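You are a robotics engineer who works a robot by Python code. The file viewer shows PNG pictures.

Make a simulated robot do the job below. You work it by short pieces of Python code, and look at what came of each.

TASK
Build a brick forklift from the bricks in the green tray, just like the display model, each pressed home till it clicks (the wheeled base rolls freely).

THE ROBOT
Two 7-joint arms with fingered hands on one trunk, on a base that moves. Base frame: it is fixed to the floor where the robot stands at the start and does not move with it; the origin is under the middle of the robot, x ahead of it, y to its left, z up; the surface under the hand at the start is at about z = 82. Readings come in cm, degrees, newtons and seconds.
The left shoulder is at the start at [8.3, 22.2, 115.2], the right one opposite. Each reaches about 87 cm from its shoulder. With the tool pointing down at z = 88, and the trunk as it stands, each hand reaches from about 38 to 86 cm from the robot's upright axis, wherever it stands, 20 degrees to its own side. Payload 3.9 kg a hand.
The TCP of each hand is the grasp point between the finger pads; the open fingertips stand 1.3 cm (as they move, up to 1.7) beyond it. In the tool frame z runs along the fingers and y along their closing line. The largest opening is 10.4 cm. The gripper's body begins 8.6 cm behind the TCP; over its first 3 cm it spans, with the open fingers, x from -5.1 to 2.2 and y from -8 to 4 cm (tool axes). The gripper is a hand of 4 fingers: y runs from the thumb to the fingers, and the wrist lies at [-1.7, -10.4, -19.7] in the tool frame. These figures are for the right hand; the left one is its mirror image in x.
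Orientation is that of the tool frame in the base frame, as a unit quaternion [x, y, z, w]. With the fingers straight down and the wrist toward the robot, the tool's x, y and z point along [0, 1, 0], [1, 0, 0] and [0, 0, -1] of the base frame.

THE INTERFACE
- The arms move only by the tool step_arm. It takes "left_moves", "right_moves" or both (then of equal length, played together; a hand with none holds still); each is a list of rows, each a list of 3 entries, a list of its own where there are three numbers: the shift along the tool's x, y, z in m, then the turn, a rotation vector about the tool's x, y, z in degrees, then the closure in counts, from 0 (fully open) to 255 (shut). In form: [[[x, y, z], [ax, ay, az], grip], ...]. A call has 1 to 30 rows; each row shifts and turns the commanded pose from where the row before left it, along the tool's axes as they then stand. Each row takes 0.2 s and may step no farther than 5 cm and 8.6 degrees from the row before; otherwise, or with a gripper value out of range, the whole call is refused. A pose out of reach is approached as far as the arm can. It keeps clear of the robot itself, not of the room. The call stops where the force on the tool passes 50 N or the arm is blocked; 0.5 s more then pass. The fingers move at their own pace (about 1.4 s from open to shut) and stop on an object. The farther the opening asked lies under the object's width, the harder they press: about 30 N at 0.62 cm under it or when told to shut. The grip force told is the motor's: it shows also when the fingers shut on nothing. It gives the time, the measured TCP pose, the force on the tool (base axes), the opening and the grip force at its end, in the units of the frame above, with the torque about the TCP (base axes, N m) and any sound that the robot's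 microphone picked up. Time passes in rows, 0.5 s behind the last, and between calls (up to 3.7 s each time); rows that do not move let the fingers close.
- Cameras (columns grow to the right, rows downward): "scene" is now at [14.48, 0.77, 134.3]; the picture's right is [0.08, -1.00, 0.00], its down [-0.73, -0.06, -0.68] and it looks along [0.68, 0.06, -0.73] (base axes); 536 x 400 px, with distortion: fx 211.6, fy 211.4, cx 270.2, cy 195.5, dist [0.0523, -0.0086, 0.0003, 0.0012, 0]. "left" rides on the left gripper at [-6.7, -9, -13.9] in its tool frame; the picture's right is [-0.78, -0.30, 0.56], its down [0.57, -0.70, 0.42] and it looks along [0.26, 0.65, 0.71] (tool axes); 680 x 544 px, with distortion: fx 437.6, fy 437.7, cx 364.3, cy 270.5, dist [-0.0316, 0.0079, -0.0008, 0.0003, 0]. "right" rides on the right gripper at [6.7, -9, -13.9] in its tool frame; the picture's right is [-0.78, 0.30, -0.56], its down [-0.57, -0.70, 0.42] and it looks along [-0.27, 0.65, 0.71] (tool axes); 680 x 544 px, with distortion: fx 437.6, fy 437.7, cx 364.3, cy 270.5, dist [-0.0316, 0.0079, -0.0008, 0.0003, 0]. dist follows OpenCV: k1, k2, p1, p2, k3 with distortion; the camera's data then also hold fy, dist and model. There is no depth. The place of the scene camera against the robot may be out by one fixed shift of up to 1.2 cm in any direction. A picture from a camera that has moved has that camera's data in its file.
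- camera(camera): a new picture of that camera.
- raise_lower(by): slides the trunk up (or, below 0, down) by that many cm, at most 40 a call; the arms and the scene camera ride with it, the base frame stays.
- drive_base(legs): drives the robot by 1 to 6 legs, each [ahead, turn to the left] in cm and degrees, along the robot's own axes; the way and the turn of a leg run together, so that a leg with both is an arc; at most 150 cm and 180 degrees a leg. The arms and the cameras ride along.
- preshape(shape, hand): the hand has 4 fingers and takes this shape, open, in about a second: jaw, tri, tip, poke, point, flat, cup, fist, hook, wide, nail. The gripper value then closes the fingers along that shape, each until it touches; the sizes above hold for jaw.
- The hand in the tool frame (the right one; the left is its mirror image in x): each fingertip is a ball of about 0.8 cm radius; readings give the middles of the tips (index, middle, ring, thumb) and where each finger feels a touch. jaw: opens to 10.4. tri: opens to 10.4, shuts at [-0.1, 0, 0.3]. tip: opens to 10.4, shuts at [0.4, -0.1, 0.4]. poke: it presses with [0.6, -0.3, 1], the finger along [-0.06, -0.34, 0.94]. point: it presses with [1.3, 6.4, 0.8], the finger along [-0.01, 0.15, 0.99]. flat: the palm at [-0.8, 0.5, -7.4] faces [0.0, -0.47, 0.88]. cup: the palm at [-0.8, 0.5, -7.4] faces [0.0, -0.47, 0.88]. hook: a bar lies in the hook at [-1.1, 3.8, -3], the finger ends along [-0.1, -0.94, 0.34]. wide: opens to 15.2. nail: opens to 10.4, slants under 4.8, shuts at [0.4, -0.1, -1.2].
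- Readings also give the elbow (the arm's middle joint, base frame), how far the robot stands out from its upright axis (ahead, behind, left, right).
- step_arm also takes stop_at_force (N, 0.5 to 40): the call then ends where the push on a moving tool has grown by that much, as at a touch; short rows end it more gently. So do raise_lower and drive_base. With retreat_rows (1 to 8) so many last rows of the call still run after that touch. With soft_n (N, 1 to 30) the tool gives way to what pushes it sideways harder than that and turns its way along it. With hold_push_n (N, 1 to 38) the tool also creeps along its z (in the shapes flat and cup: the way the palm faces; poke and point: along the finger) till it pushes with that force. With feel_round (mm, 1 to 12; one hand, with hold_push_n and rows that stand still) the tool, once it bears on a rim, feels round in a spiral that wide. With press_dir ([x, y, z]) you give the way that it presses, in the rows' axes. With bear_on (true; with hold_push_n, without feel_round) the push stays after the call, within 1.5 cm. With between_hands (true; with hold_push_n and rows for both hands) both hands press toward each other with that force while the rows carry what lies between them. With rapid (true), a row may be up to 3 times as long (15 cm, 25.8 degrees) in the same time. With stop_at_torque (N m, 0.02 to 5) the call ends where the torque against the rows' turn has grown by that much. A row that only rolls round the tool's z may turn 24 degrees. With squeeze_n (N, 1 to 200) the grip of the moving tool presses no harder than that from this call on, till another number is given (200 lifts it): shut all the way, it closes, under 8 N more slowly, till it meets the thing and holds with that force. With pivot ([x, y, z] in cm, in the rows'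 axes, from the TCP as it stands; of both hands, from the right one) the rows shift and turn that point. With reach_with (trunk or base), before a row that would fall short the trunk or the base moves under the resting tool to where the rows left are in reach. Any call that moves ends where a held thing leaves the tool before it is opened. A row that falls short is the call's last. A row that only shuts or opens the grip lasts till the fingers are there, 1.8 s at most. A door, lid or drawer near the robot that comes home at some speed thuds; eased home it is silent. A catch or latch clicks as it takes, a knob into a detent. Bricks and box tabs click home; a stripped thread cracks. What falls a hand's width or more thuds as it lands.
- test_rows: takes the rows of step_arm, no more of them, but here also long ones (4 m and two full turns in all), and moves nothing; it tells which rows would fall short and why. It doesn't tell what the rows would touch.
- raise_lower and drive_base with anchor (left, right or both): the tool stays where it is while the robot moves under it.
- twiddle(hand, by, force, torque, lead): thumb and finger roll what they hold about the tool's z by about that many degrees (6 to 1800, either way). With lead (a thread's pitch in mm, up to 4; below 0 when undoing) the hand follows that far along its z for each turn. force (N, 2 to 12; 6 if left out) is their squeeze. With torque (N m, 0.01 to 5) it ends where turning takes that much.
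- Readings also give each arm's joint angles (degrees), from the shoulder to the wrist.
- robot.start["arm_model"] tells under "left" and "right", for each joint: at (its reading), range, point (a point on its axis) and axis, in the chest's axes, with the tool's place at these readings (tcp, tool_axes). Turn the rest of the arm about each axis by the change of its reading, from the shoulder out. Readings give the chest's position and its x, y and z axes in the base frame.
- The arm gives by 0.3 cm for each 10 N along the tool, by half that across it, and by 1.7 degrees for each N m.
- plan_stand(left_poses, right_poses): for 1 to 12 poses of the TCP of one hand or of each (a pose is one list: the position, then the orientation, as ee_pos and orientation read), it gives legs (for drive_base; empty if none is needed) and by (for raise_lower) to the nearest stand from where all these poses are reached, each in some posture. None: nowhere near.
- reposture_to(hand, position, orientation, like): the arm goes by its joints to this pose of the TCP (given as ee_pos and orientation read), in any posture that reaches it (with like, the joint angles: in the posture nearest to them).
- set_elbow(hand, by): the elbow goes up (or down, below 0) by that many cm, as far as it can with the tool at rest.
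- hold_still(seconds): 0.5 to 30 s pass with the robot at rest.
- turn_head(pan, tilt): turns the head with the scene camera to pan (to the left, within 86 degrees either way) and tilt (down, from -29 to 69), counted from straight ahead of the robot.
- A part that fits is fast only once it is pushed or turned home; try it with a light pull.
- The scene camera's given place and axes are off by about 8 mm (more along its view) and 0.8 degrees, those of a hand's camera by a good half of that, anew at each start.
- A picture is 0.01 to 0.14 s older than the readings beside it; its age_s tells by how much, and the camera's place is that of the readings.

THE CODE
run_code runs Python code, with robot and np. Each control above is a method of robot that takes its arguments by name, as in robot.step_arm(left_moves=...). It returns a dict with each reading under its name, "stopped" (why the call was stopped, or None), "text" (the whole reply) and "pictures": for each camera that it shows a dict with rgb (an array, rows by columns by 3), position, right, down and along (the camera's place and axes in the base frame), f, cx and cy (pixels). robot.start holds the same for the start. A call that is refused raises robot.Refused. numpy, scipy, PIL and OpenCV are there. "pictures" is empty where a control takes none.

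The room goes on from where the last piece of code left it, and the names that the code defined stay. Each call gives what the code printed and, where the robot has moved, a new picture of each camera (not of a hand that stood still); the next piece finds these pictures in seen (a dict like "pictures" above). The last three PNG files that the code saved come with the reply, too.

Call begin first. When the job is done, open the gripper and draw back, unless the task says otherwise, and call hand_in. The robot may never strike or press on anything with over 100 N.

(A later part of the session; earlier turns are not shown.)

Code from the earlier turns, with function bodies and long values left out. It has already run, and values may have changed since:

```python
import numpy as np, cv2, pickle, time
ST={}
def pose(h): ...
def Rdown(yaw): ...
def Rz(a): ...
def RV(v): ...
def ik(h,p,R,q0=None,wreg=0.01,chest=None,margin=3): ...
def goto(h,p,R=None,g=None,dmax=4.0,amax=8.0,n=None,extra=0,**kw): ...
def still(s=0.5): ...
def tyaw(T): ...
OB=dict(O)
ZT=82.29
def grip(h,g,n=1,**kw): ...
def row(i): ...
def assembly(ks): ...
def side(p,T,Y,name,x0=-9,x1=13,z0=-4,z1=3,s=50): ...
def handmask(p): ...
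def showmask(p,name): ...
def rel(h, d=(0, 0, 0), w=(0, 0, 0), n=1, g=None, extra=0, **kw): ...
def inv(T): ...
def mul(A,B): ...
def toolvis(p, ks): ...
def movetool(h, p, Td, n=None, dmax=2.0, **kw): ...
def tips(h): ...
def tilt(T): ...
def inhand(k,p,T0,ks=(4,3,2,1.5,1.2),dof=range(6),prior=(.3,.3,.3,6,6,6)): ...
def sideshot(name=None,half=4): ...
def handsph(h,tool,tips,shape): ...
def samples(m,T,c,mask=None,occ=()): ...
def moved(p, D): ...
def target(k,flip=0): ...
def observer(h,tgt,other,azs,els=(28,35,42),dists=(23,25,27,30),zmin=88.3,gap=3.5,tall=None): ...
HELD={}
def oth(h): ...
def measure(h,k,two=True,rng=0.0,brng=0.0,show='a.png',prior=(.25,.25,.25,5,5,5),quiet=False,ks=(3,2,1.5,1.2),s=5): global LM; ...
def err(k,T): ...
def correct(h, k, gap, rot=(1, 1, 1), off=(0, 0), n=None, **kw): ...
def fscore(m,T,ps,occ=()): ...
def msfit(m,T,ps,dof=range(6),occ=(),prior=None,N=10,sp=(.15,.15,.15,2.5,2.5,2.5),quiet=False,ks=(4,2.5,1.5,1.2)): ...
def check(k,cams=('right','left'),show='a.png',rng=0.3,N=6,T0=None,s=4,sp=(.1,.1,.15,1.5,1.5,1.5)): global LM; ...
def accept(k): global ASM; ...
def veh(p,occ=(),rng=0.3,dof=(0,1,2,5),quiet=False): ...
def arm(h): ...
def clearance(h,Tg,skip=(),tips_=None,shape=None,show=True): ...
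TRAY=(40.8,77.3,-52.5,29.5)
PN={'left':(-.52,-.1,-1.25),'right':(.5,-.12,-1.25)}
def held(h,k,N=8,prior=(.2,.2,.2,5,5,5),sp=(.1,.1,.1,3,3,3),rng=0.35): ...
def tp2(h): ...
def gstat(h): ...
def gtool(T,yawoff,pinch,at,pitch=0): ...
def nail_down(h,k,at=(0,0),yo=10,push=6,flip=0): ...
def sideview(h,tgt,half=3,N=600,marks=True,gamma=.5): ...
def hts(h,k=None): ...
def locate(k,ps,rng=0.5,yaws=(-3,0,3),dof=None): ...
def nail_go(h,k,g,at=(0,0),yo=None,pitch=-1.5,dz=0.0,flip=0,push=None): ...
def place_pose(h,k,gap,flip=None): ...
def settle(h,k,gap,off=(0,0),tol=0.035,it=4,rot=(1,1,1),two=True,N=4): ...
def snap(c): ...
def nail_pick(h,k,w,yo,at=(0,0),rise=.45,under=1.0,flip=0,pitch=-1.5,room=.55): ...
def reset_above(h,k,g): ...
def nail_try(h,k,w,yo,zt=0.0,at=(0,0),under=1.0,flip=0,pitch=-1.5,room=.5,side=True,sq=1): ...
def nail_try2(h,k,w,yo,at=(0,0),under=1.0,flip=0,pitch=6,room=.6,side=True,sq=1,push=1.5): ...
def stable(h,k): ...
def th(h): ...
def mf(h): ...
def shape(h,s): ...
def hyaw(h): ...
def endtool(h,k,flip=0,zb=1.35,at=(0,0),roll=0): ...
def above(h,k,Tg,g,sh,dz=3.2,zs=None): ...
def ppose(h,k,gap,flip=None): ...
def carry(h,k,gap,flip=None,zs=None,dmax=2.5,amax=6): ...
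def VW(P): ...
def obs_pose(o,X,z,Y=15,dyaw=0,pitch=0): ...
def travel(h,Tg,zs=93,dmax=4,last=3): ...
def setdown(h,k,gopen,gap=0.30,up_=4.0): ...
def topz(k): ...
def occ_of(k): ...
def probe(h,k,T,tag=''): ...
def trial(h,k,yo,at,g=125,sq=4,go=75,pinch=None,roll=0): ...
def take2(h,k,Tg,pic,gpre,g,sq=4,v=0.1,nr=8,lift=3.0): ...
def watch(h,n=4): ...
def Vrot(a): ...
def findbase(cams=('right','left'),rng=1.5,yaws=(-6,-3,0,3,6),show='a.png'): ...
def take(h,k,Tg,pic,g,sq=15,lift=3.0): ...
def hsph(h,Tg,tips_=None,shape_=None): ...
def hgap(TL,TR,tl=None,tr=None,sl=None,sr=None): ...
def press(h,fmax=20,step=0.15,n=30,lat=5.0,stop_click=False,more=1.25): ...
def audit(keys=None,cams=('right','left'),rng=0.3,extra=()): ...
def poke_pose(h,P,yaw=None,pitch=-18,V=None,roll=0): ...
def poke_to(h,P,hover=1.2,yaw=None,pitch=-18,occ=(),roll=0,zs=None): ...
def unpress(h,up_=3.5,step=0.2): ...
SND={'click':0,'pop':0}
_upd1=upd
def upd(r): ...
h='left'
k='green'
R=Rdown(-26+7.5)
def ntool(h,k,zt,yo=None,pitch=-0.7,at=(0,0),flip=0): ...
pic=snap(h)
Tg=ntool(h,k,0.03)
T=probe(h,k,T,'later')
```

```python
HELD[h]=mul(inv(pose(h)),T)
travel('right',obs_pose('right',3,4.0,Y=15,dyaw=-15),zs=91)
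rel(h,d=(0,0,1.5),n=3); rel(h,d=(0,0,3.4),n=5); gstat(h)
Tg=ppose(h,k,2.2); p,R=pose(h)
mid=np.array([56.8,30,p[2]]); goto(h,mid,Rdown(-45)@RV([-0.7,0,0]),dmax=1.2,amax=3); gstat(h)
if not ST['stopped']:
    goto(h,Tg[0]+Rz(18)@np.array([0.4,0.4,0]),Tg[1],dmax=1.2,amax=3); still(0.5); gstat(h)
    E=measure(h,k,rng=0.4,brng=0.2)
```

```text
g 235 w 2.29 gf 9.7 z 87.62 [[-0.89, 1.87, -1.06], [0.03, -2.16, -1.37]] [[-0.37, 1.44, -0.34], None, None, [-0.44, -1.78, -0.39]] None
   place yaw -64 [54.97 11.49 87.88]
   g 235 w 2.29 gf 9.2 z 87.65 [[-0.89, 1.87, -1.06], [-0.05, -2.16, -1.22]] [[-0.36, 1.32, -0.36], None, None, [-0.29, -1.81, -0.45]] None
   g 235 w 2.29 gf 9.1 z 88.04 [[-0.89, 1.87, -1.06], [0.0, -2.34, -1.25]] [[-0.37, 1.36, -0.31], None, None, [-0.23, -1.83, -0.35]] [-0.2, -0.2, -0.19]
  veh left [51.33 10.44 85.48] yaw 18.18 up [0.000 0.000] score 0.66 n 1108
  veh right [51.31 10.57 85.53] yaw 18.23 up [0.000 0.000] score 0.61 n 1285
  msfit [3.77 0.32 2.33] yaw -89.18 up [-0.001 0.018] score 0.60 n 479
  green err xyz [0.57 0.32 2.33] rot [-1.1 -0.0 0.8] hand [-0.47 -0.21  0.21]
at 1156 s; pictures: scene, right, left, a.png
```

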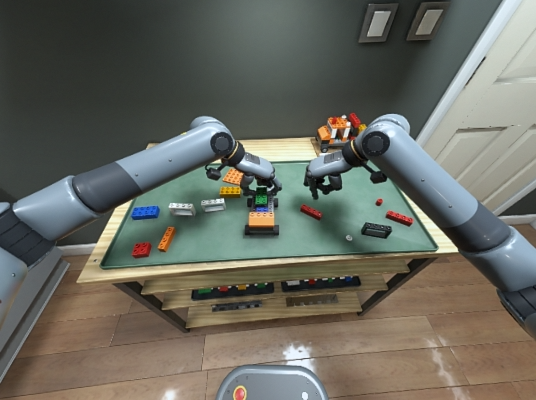

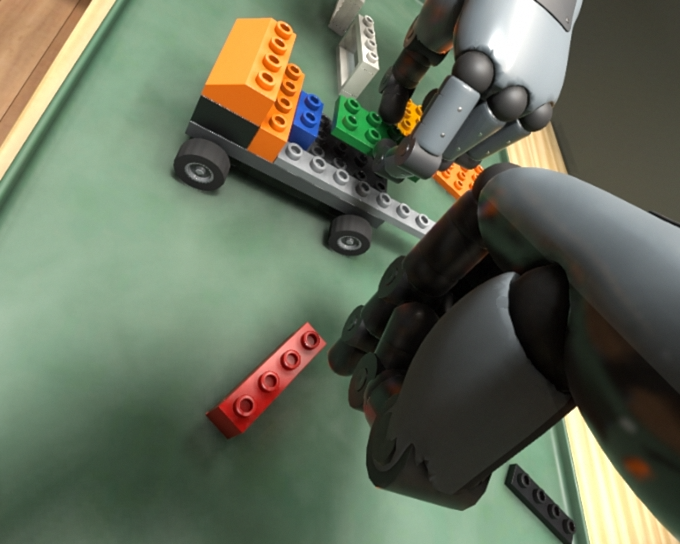

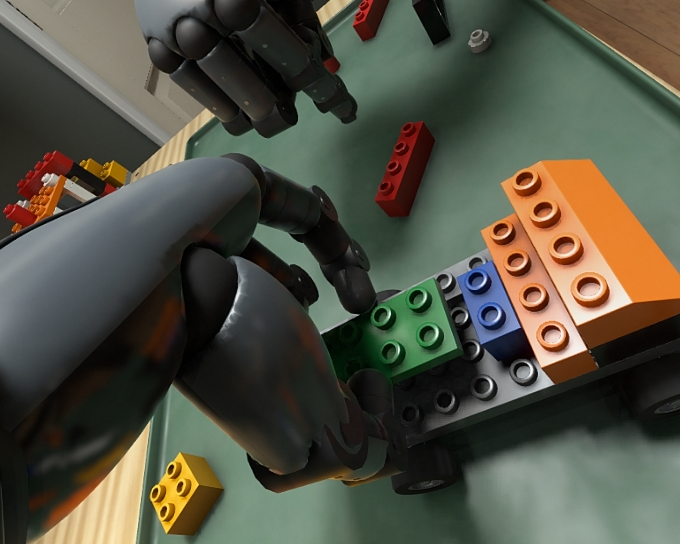

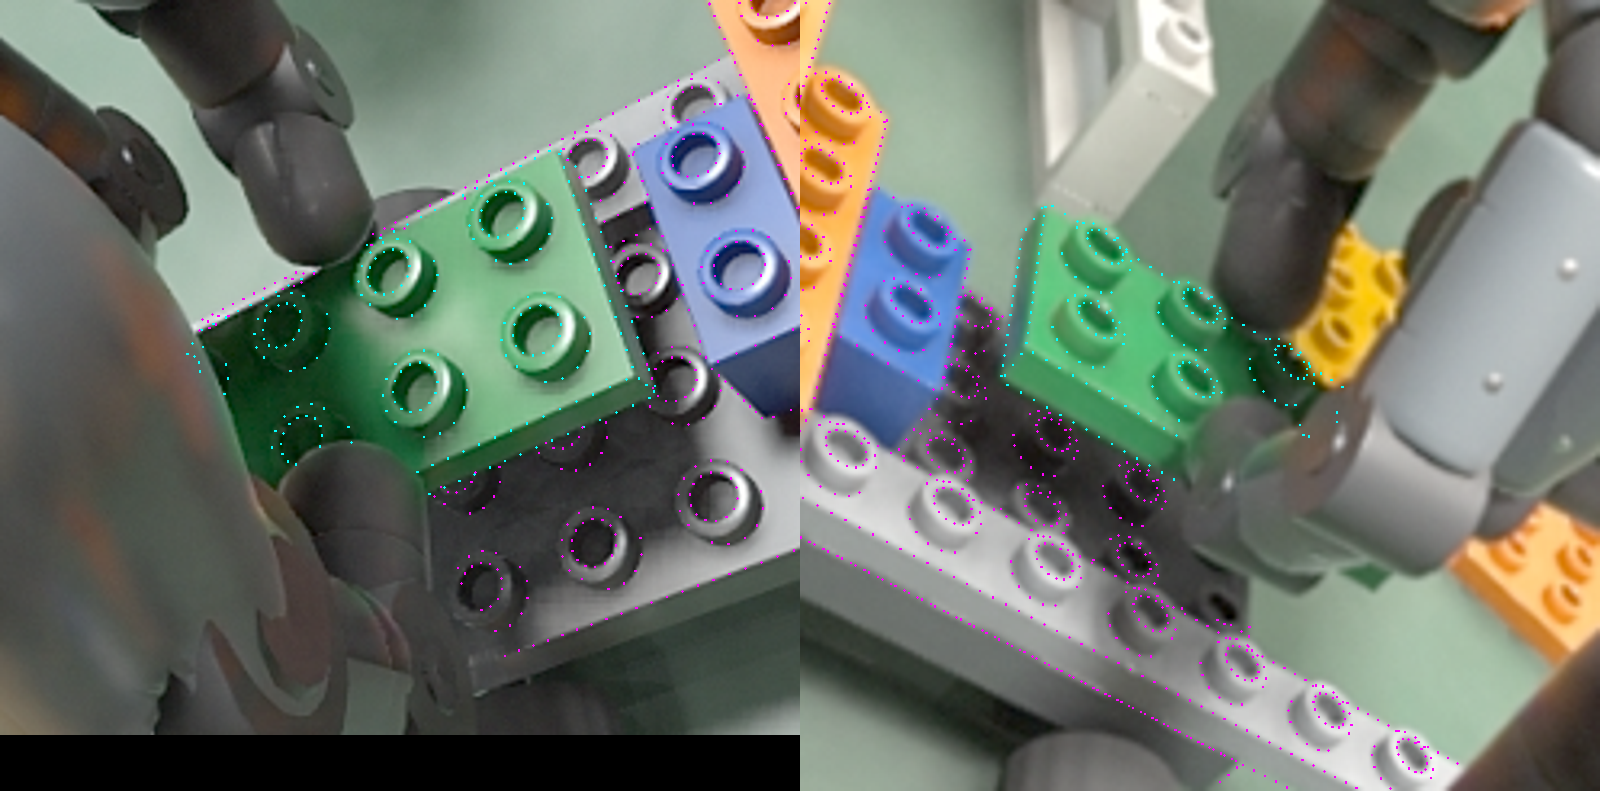

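```python
correct(h,k,1.1,off=(0.15,0.12)); still(0.5); E=measure(h,k,show=None,quiet=True,N=4); gstat(h)
settle(h,k,0.78,off=(0.05,0.05),it=3); gstat(h)
correct(h,k,0.55,off=(0.03,0.04)); still(0.5); E=measure(h,k,N=4); gstat(h)
```

```text
green err xyz [0.10 0.13 1.09] rot [-0.3 0.1 -0.3] hand [-0.47 -0.2   0.2 ]
   g 235 w 2.29 gf 9.5 z 86.79 [[-0.89, 1.87, -1.06], [0.0, -2.34, -1.25]] [[-0.45, 1.31, -0.42], None, None, [-0.25, -1.82, -0.37]] [-0.17, -0.04, -0.39]
  green err xyz [0.01 0.03 0.78] rot [0.4 0.1 0.1] hand [-0.47 -0.2   0.2 ]
  green err xyz [0.08 0.08 0.74] rot [0.1 -0.2 0.7] hand [-0.5  -0.19  0.2 ]
  green err xyz [0.11 0.07 0.83] rot [0.2 -0.0 0.3] hand [-0.49 -0.19  0.22]
   g 235 w 2.3 gf 8.9 z 86.45 [[-0.89, 1.87, -1.06], [-0.09, -2.32, -1.19]] [[-0.35, 1.42, -0.32], None, None, [0.04, -1.64, -0.4]] [0.23, 0.17, 0.02]
  veh left [51.32 10.44 85.46] yaw 18.24 up [0.000 0.000] score 0.63 n 870
  veh right [51.29 10.57 85.53] yaw 18.25 up [0.000 0.000] score 0.64 n 1025
  msfit [3.19 0.03 0.57] yaw -90.31 up [-0.007 0.010] score 0.55 n 405
  green err xyz [-0.01 0.03 0.57] rot [-0.6 -0.4 -0.3] hand [-0.5  -0.19  0.2 ]
   g 235 w 2.3 gf 8.1 z 86.17 [[-0.89, 1.87, -1.06], [-0.09, -2.32, -1.19]] [[-0.46, 1.42, -0.46], None, None, [0.1, -1.66, -0.46]] [-0.14, 0.11, 0.01]
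at 1162 s; pictures: scene, left, a.png
```

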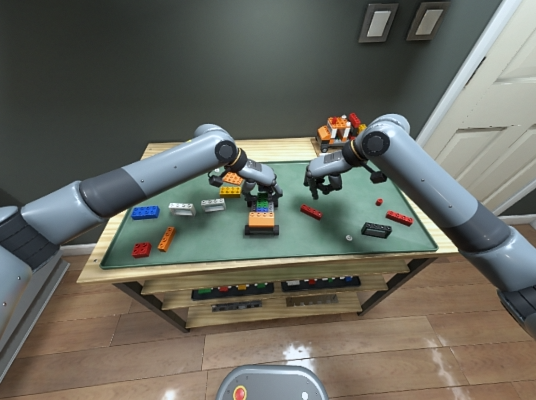

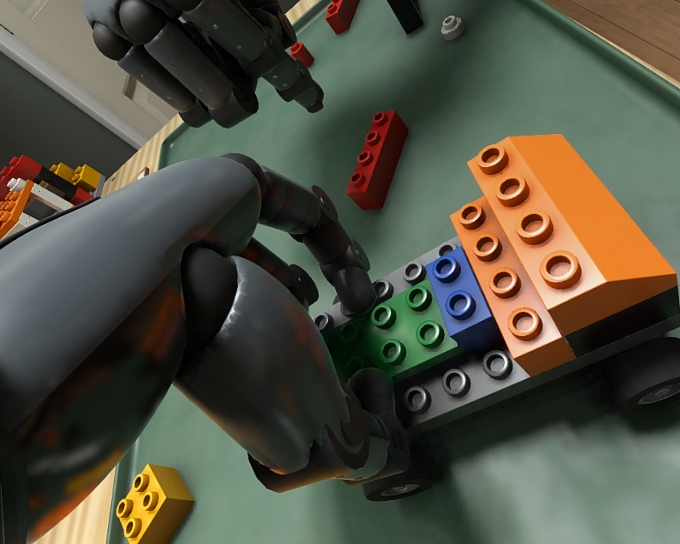

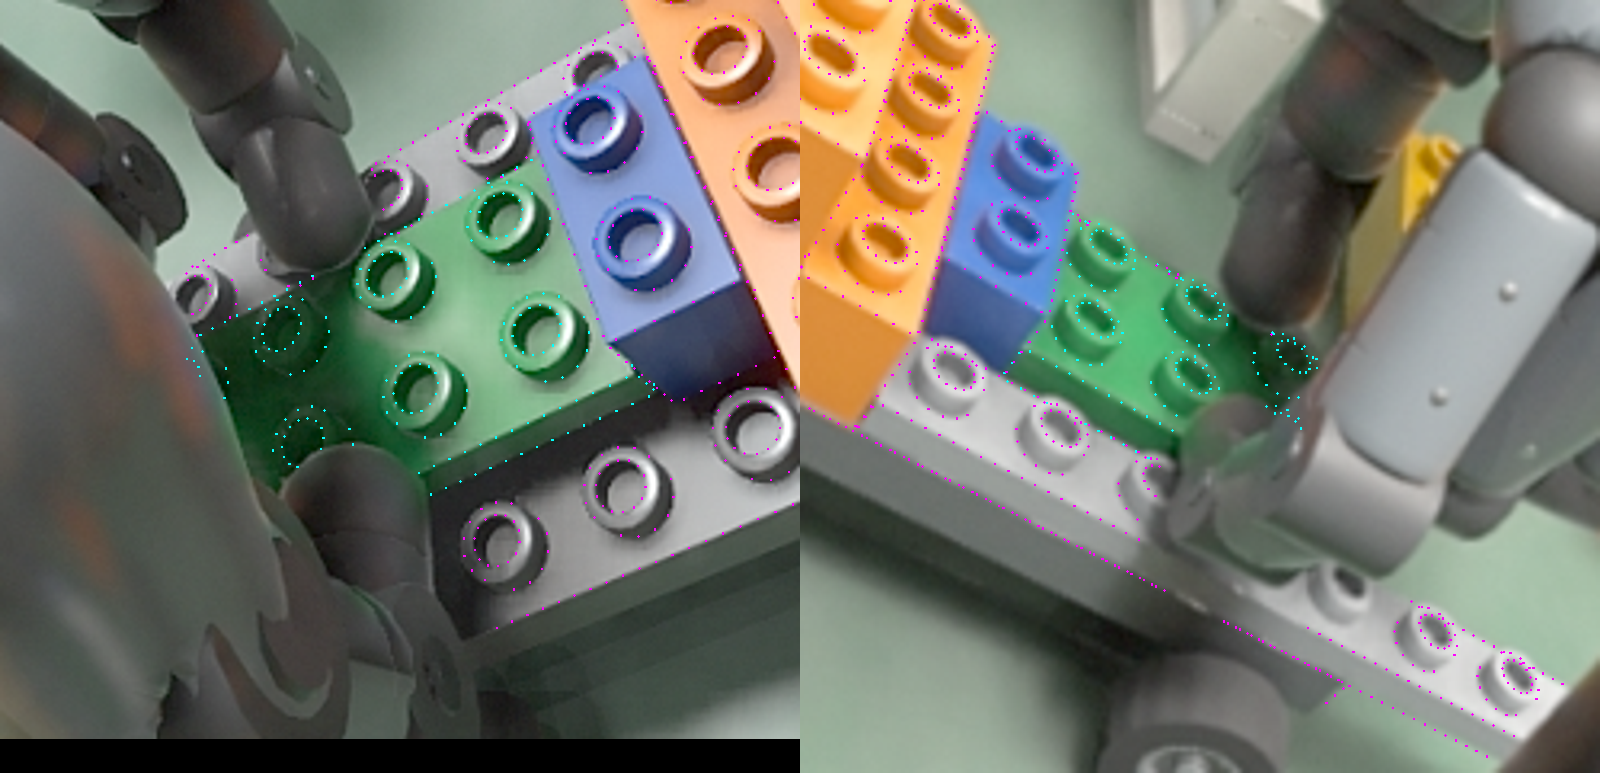

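```python
correct(h,k,0.46,off=(0.02,0.03),rot=(0,0,1)); still(0.5); gstat(h); E=measure(h,k,quiet=True,N=4,show=None)
grip(h,172,n=2); gstat(h); rel(h,d=(0,0,1.0),n=2); rel(h,d=(0,0,2.5),n=2); still(0.5)
check(k,T0=(target(k)[0]+[0,0,0.37],LM['T'][1]))
```

```text
g 235 w 2.31 gf 9.3 z 86.14 [[-0.89, 1.87, -1.06], [-0.09, -2.32, -1.19]] [[-0.57, 1.51, -0.37], None, None, [0.12, -1.72, -0.36]] [-0.21, 0.1, 2.31]
  green err xyz [-0.03 0.04 0.55] rot [-0.9 -0.3 0.3] hand [-0.5  -0.2   0.18]
   g 172 w 3.36 gf 0.0 z 86.15 [[-0.93, 2.45, -1.26], [-0.08, -2.69, -1.24]] [[-0.82, 1.94, -0.45], None, None, None] [-0.43, 0.59, 1.92]
  veh right [51.11 10.52 85.52] yaw 18.20 up [0.000 0.000] score 0.64 n 1104
  veh left [51.14 10.47 85.42] yaw 18.02 up [0.000 0.000] score 0.68 n 1118
  msfit [3.21 0.01 0.38] yaw -89.91 up [-0.013 0.042] score 0.63 n 497
  green err xyz [0.01 0.01 0.38] rot [-2.4 -0.7 0.1]
at 1166 s; pictures: scene, left, a.png
```

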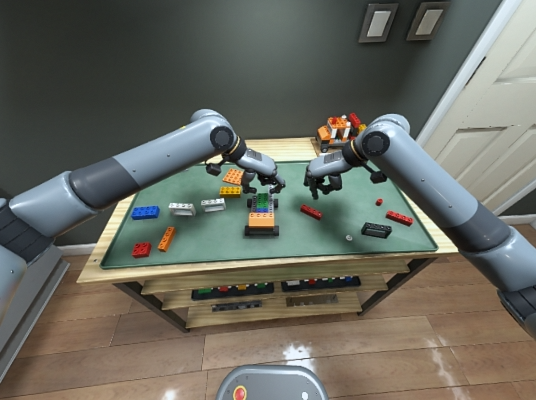

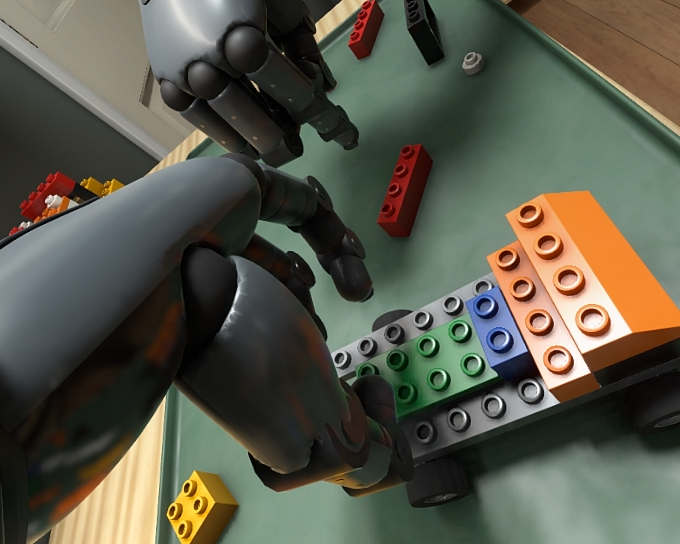

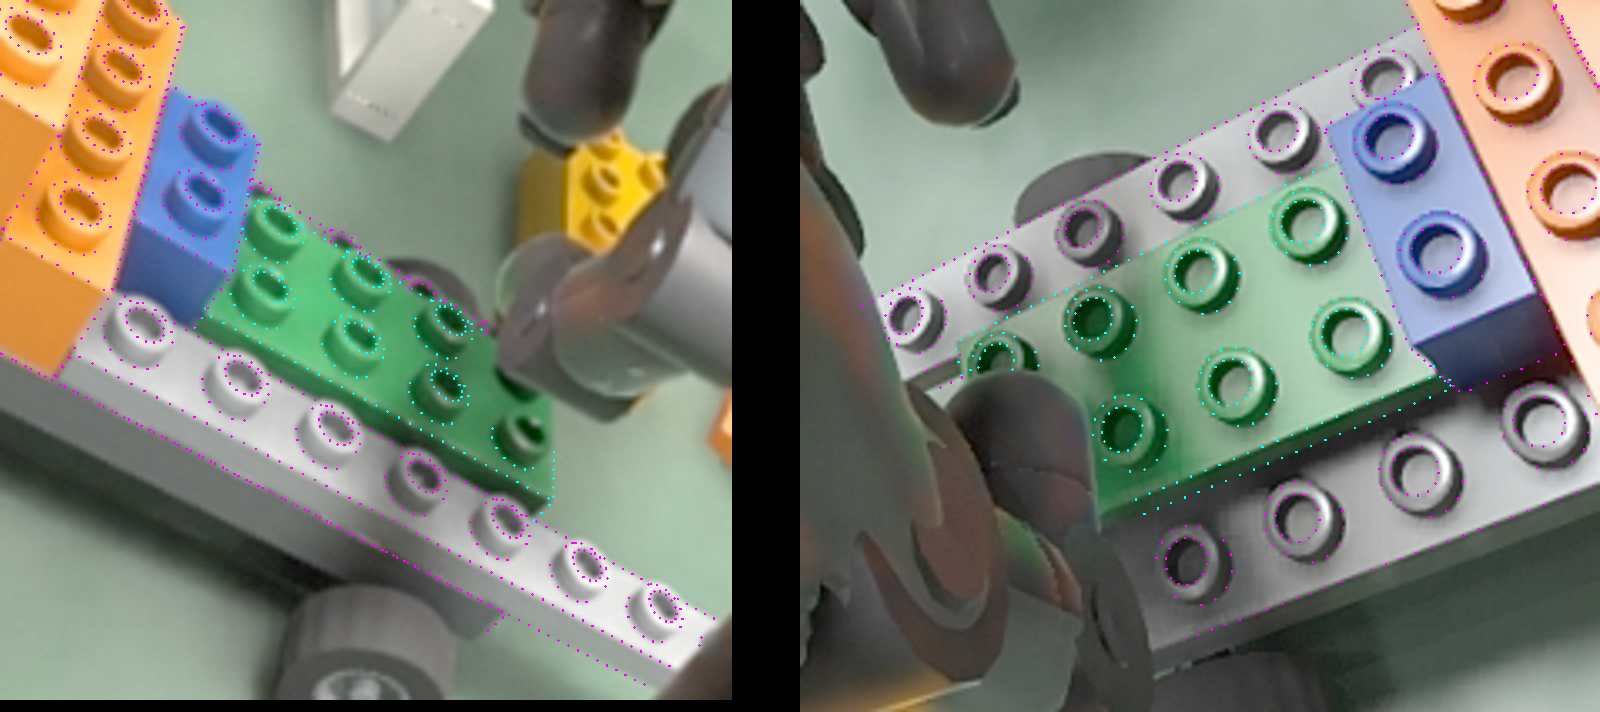

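```python
oc=occ_of(k); rel(h,d=(0,0,1),n=1)
poke_to(h,(3.2,-0.1,topz(k)+0.38+0.2),occ=oc)
ok=press(h,fmax=36,step=0.2); unpress(h); check(k,T0=target(k)); print(SND)
```

```text
veh left [51.21 10.34 85.52] yaw 18.24 up [0.000 0.000] score 0.64 n 848
left t 1172.1 p [54.71 11.77 87.92] yaw -61.8 z [0.142, -0.272, -0.952] F [-0.2, -0.3, 3.6] M [0.01, -0.03, 0.02] w 0.0 gf 0.0 stop None
   >> ['heard: click']
   press 87.90:5.6 87.96:8.6 87.90:10.2 87.87:13.9 87.77:14.9(-0.7,2.0) 87.77:17.7(-0.8,2.5) 87.79:19.9(-0.6,2.5) 87.79:24.0 87.69:26.1 87.67:28.0(1.3,-4.2) CLICK 87.73:31.1(1.8,-5.0) 87.57:34.5(1.6,-4.4) 87.57:37.5(1.6,-4.9)
   unload 34.3 31.3 28.1 25.3 22.0 19.3 16.1 7.5 4.3 0.7
  veh right [51.27 10.24 85.51] yaw 14.44 up [0.000 0.000] score 0.63 n 1122
  veh left [51.36 10.16 85.47] yaw 14.55 up [0.000 0.000] score 0.68 n 891
  msfit [3.19 -0.01 0.01] yaw 89.85 up [0.001 0.011] score 0.63 n 521
  green err xyz [-0.01 -0.01 0.01] rot [-0.6 0.1 -0.2]
{'click': 8, 'pop': 2}
at 1196 s; pictures: scene, left, a.png
```

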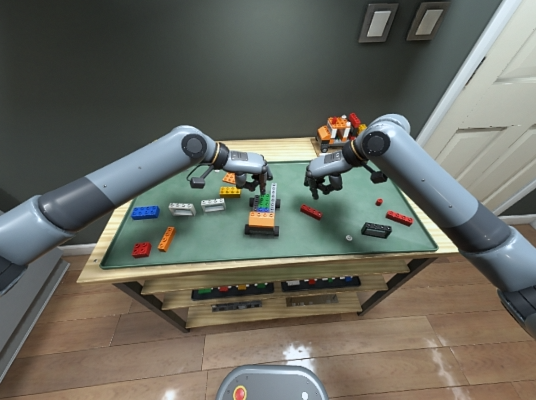

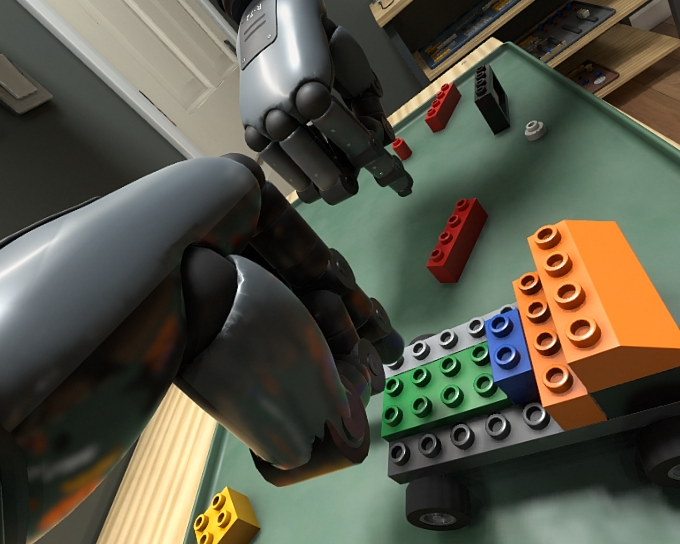

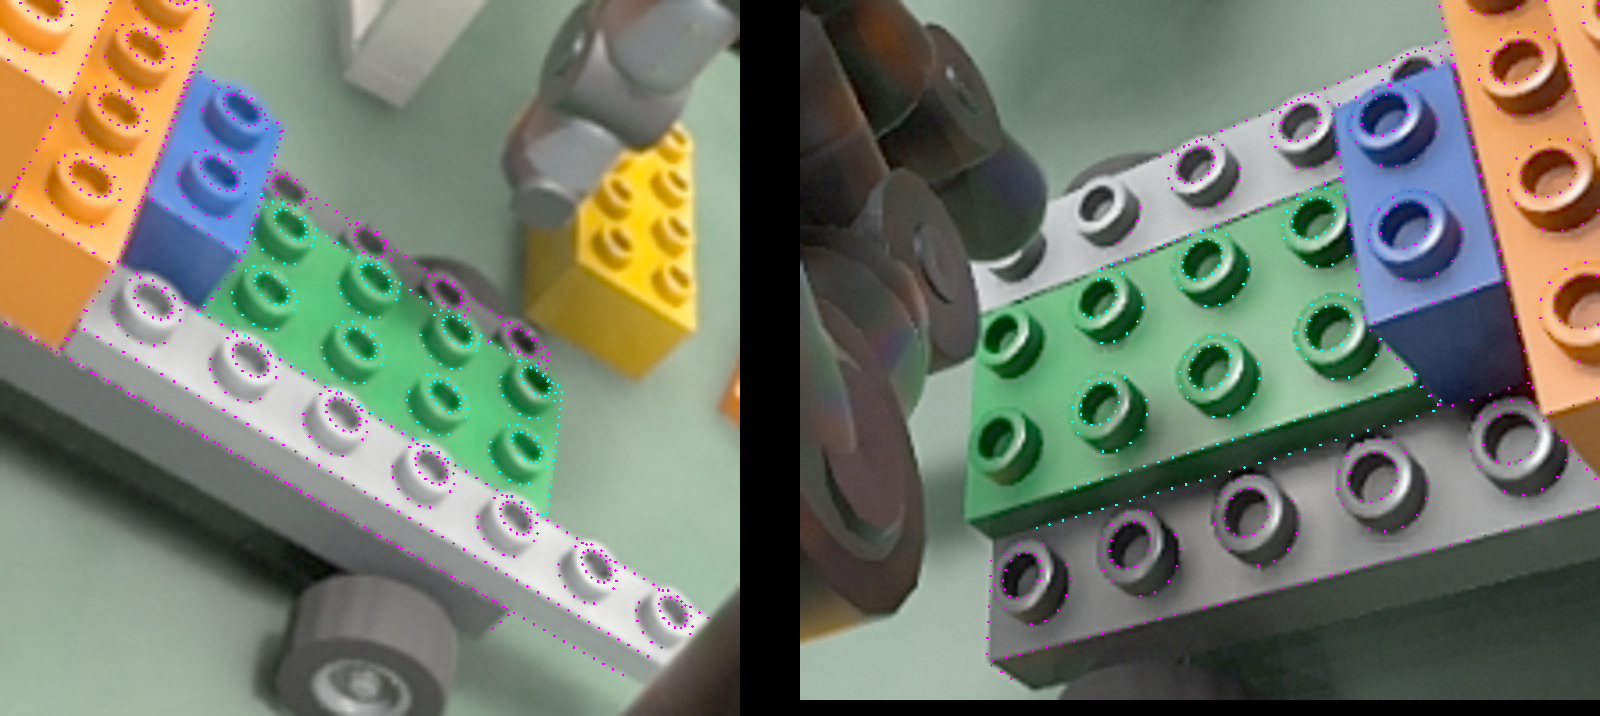

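```python
accept('green'); h='left';k='forkL'
nail_t=[[-0.75,1.75,-1.25],[1.12,-0.42,-4.63],[3.03,-0.75,-5.43],[-0.1,-2.0,-1.35]]
for fl in (0,180):
    Tg=ntool(h,k,0.0,yo=8,pitch=-1.2,flip=fl); print(ik(h,*Tg)); clearance(h,Tg,skip=(k,),tips_=nail_t,shape='nail')
print(TRAY)
```

```text
done: ['blue12', 'forkC', 'orangeR', 'black24', 'slope', 'green']
(array([ 38.97,  48.98, -39.63,  77.79,  27.03, -69.37,  66.68]), np.float64(0.06968215233380702))
   clear [(0.8, 'rim'), (10.98, 'blue24'), (12.23, 'winA')]
(array([  72.21,   33.96,  -55.57,   21.52,   90.87,  -98.21, -145.9 ]), np.float64(6.907438504128221))
   clear [(0.38, 'rim'), (10.1, 'whiteL'), (10.65, 'blue24')]
(40.8, 77.3, -52.5, 29.5)
at 1196 s; pictures: none, as the robot has not moved
```

```python
Tg=ntool(h,k,0.0,yo=8,pitch=-1.2)
pic=above(h,k,Tg,195,'nail',dz=2.2,zs=93); tips(h)
Tg=ntool(h,k,0.0,yo=8,pitch=-1.2); clearance(h,Tg,skip=(k,))
movetool(h,pic,Tg,dmax=0.8,stop_at_force=3); still(0.5); T=probe(h,k,OB[k],'open')
```

```text
forkL [58.84 47.77 82.30] yaw 43.76 up [0.000 0.000] score 0.67 n 260
left t 1204.4 p [58.72 48.34 84.47] yaw 51.9 z [0.011, 0.019, -1.0] F [0.3, 0.1, -0.2] M [0.02, 0.02, 0.01] w 2.37 gf 0.0 stop None
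   tips [[-0.85, 1.9, -1.17], [1.1, -0.36, -4.55], [3.05, -0.64, -5.48], [-0.04, -2.08, -1.28]]
   clear [(0.95, 'rim'), (10.59, 'blue24'), (11.84, 'winA')]
open tcp 0.07 part z 0.14 up [0.03 0.01] s 0.73 idx [2.13 0.05 1.19] th [-1.93  0.31  1.12] F [0.06, -0.25, 0.47] gf 0.0
at 1206 s; pictures: scene, left, a.png
```

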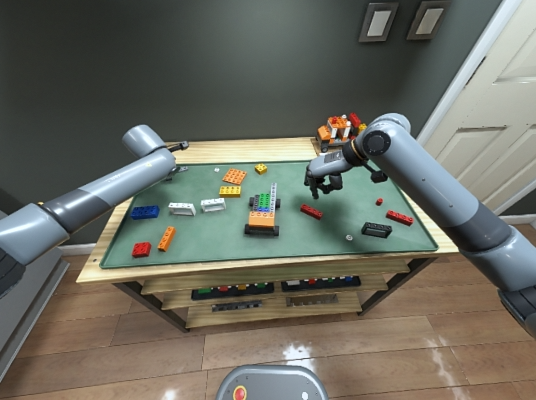

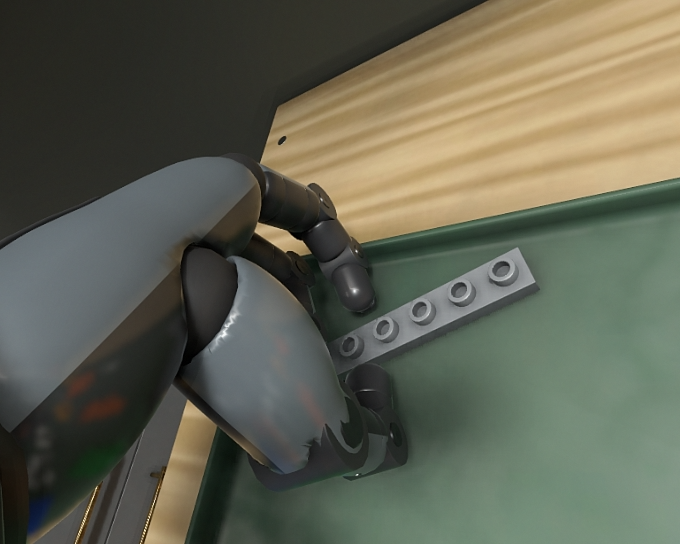

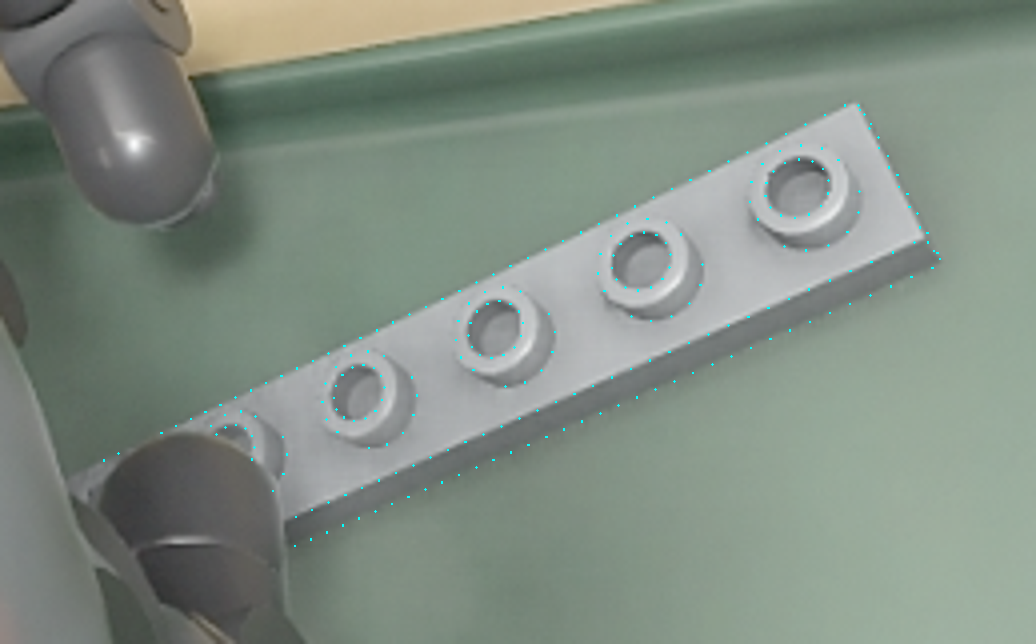

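```python
def touchref(h,rise):
    rel(h,d=(0,0,-1.0),n=12,stop_at_force=1.5); still(0.5); z=pose(h)[0][2]; F=ST[h+'_mean force'][2]; z0=z+0.0
    print('   touch tcp %.2f F %.1f'%(z-ZT,F),th(h))
    for i in range(3):
        d=z0+rise-pose(h)[0][2]
        if abs(d)<0.04: break
        rel(h,d=(0,0,d+(0.03*F if i==0 else 0)),extra=2)
    print('   now tcp %.2f'%(pose(h)[0][2]-ZT),th(h))
touchref(h,0.38)
grip(h,255,squeeze_n=5); T=probe(h,k,OB[k],'closed'); watch(h,2)
```

```text
touch tcp -0.37 F 9.4 [0.84 4.16 5.07 0.87]
   now tcp 0.01 [1.21 4.55 5.47 1.26]
closed tcp 0.02 part z -0.06 up [0.03 0.  ] s 0.32 idx [ 0.86 -0.02  1.35] th [-1.74  0.34  1.35] F [-0.28, 0.36, 0.27] gf 5.1
     F [ 0.5  0.3 -0.6] M [-2. -1.  2.] gf 4.4 w 0.91 [[-0.38, 0.5, -0.53], None, None, [0.01, -0.97, -0.56]]
     F [ 0.3  0.3 -1. ] M [ 0. -0.  1.] gf 4.9 w 0.91 [[-0.35, 0.52, -0.47], None, None, [0.07, -1.02, -0.61]]
at 1214 s; pictures: scene, left
```

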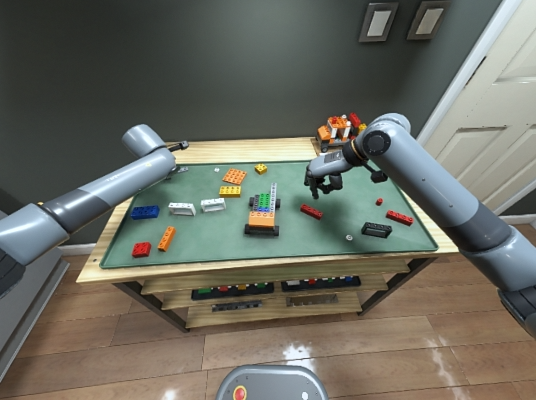

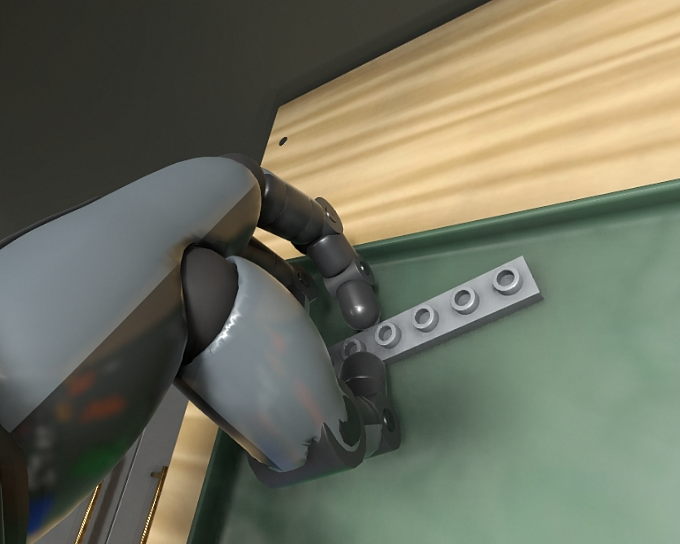

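```python
pic=snap(h); OB[k]=locate(k,[pic],rng=0.7); HELD[h]=mul(inv(pose(h)),OB[k])
rel(h,d=(0,0,0.5),n=1,extra=2); held(h,k); watch(h,2); still(3); held(h,k)
```

```text
forkL [58.71 47.59 82.28] yaw 42.23 up [0.000 0.000] score 0.68 n 252
  msfit [58.72 47.58 82.80] yaw 42.97 up [0.013 -0.031] score 0.70 n 252
   in hand [-0.53 -0.3   0.08] tilt 0.8 -1.8 w 0.91 5.2
     F [0.4 0.  0.6] M [-3.  2. -1.] gf 4.9 w 0.91 [[-0.23, 0.51, -0.51], None, None, [0.08, -0.98, -0.65]]
     F [0.1 0.5 0.3] M [ 0.  2. -5.] gf 5.0 w 0.91 [[-0.27, 0.54, -0.51], None, None, [0.06, -1.01, -0.58]]
  msfit [58.73 47.59 82.80] yaw 43.02 up [0.013 -0.031] score 0.71 n 252
   in hand [-0.53 -0.3   0.09] tilt 0.7 -1.8 w 0.91 4.6
at 1219 s; pictures: scene, left
```

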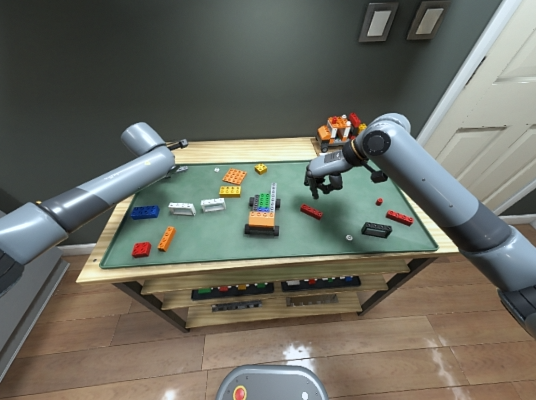

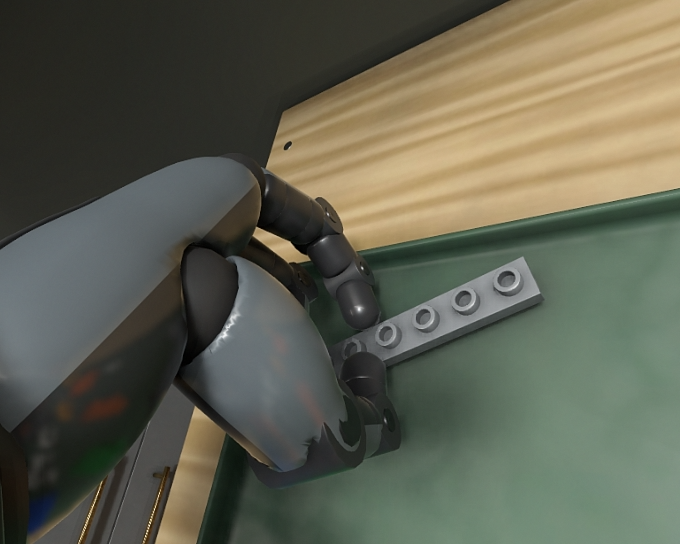

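```python
rel(h,d=(0,0,1.5),n=3); rel(h,d=(0,0,3.6),n=5); gstat(h)
Tg=ppose(h,k,2.4); p,R=pose(h)
goto(h,np.array([58.5,33,p[2]]),Rdown(-30)@RV([-1,0,0]),dmax=1.2,amax=3.5); gstat(h)
if not ST['stopped']:
    goto(h,Tg[0]+Rz(14.5)@np.array([0.6,0.6,0]),Tg[1],dmax=1.2,amax=3); still(0.5); gstat(h)
    E=measure(h,k,rng=0.4,brng=0.2)
```

```text
g 255 w 0.91 gf 5.0 z 87.86 [[-0.76, 0.93, -1.23], [-0.15, -1.66, -1.32]] [[-0.37, 0.48, -0.46], None, None, [0.21, -0.96, -0.61]] None
   place yaw -67 [55.96 13.67 87.97]
   g 255 w 0.91 gf 4.6 z 87.98 [[-0.76, 0.93, -1.23], [-0.15, -1.66, -1.32]] [[-0.24, 0.48, -0.56], None, None, [0.21, -1.01, -0.56]] None
   g 255 w 0.91 gf 4.6 z 87.8 [[-0.76, 0.93, -1.23], [-0.15, -1.66, -1.32]] [[-0.3, 0.54, -0.45], None, None, [0.15, -0.99, -0.46]] [-0.12, -0.34, -0.33]
  veh left [51.39 10.13 85.50] yaw 14.46 up [0.000 0.000] score 0.64 n 1273
  veh right [51.31 10.21 85.50] yaw 14.43 up [0.000 0.000] score 0.62 n 1441
  msfit [5.36 3.13 2.31] yaw -90.82 up [-0.026 0.001] score 0.64 n 469
  forkL err xyz [0.56 0.73 2.31] rot [-0.0 -1.5 -0.8] hand [-0.54 -0.31  0.11]
at 1231 s; pictures: scene, left, a.png
```

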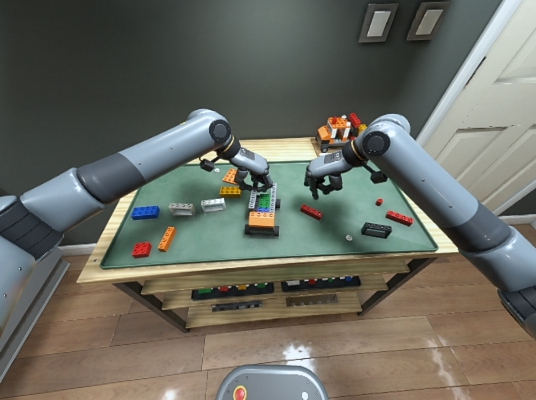

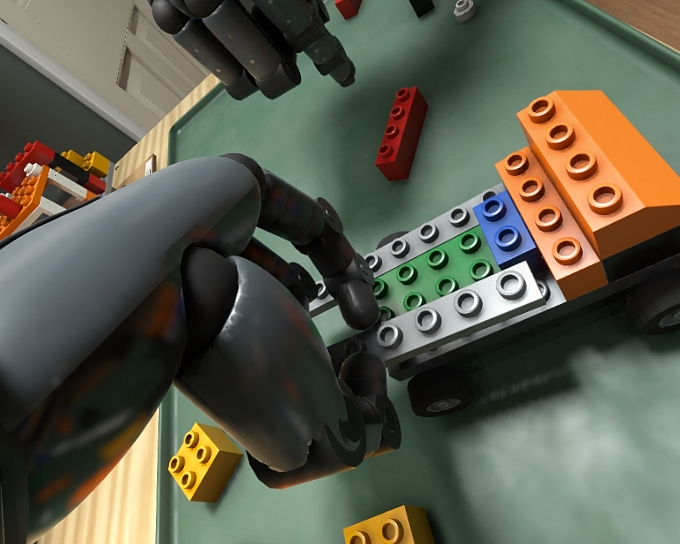

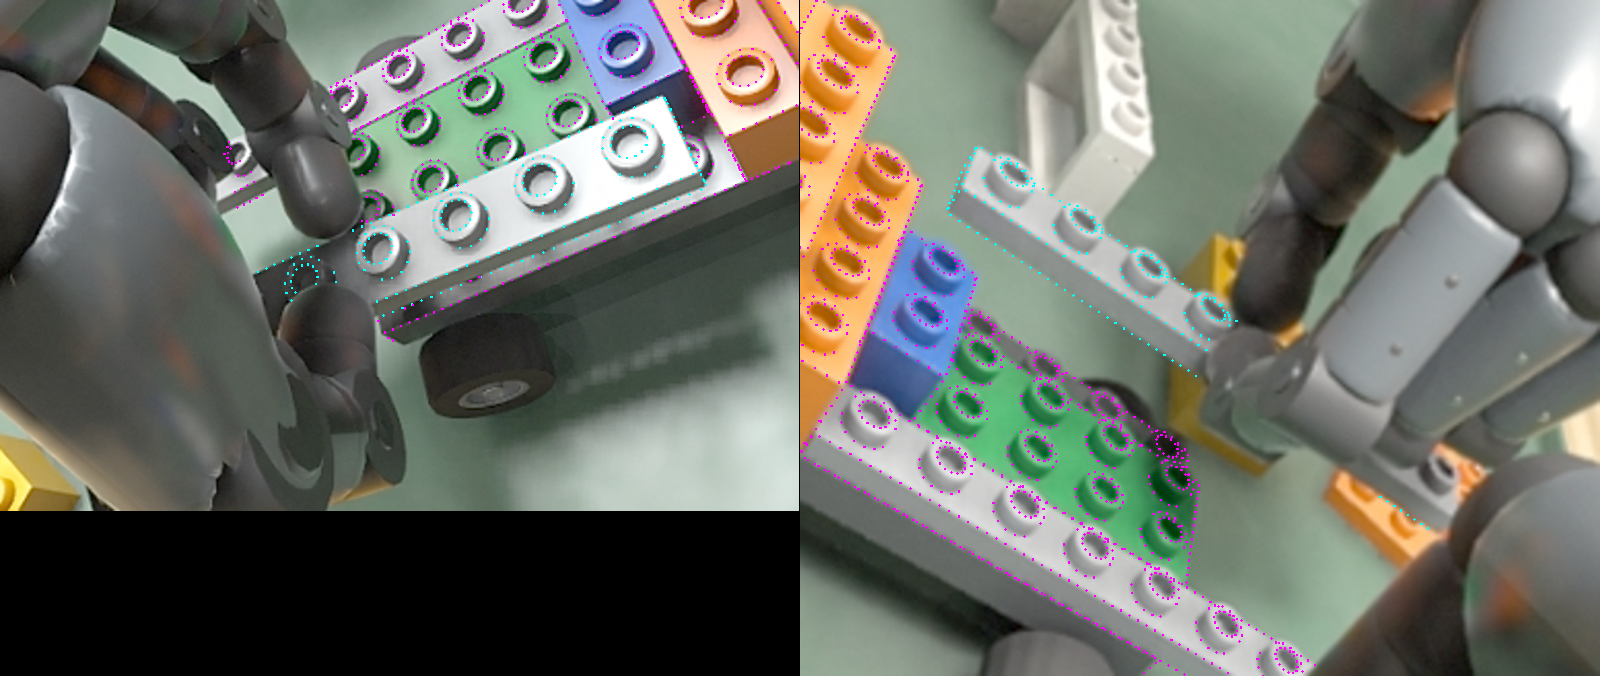

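```python
correct(h,k,1.2,off=(0.2,0.2)); still(0.5); E=measure(h,k,show=None,quiet=True,N=4); gstat(h)
settle(h,k,0.8,off=(0.06,0.06),it=3); gstat(h)
correct(h,k,0.62,off=(0.04,0.04)); still(0.5); E=measure(h,k,N=4); gstat(h)
```

```text
forkL err xyz [0.16 0.21 1.16] rot [-0.8 0.3 -0.2] hand [-0.54 -0.28  0.14]
   g 255 w 0.91 gf 4.8 z 86.58 [[-0.76, 0.93, -1.23], [-0.15, -1.66, -1.32]] [[-0.29, 0.52, -0.52], None, None, [0.17, -1.03, -0.48]] [0.11, 0.17, 0.12]
  forkL err xyz [0.10 0.03 0.81] rot [0.2 -0.2 0.3] hand [-0.53 -0.28  0.14]
  forkL err xyz [0.10 0.03 0.81] rot [0.2 -0.1 0.2] hand [-0.53 -0.28  0.14]
  forkL err xyz [0.00 0.13 0.87] rot [-0.4 -0.1 -0.2] hand [-0.53 -0.28  0.13]
   g 255 w 0.91 gf 5.4 z 86.4 [[-0.76, 0.93, -1.23], [-0.15, -1.66, -1.32]] [[-0.24, 0.52, -0.49], None, None, [-0.02, -1.01, -0.54]] [-0.01, 0.01, 0.23]
  veh left [51.35 10.14 85.52] yaw 14.30 up [0.000 0.000] score 0.61 n 1173
  veh right [51.33 10.21 85.51] yaw 14.45 up [0.000 0.000] score 0.63 n 1274
  msfit [4.82 2.44 0.65] yaw -90.24 up [0.006 0.002] score 0.64 n 423
  forkL err xyz [0.02 0.04 0.65] rot [-0.1 0.4 -0.2] hand [-0.53 -0.28  0.13]
   g 255 w 0.92 gf 4.8 z 86.19 [[-0.76, 0.93, -1.23], [-0.15, -1.66, -1.32]] [[-0.23, 0.55, -0.55], None, None, [0.05, -1.0, -0.51]] [0.04, 0.06, 0.18]
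at 1236 s; pictures: scene, left, a.png
```

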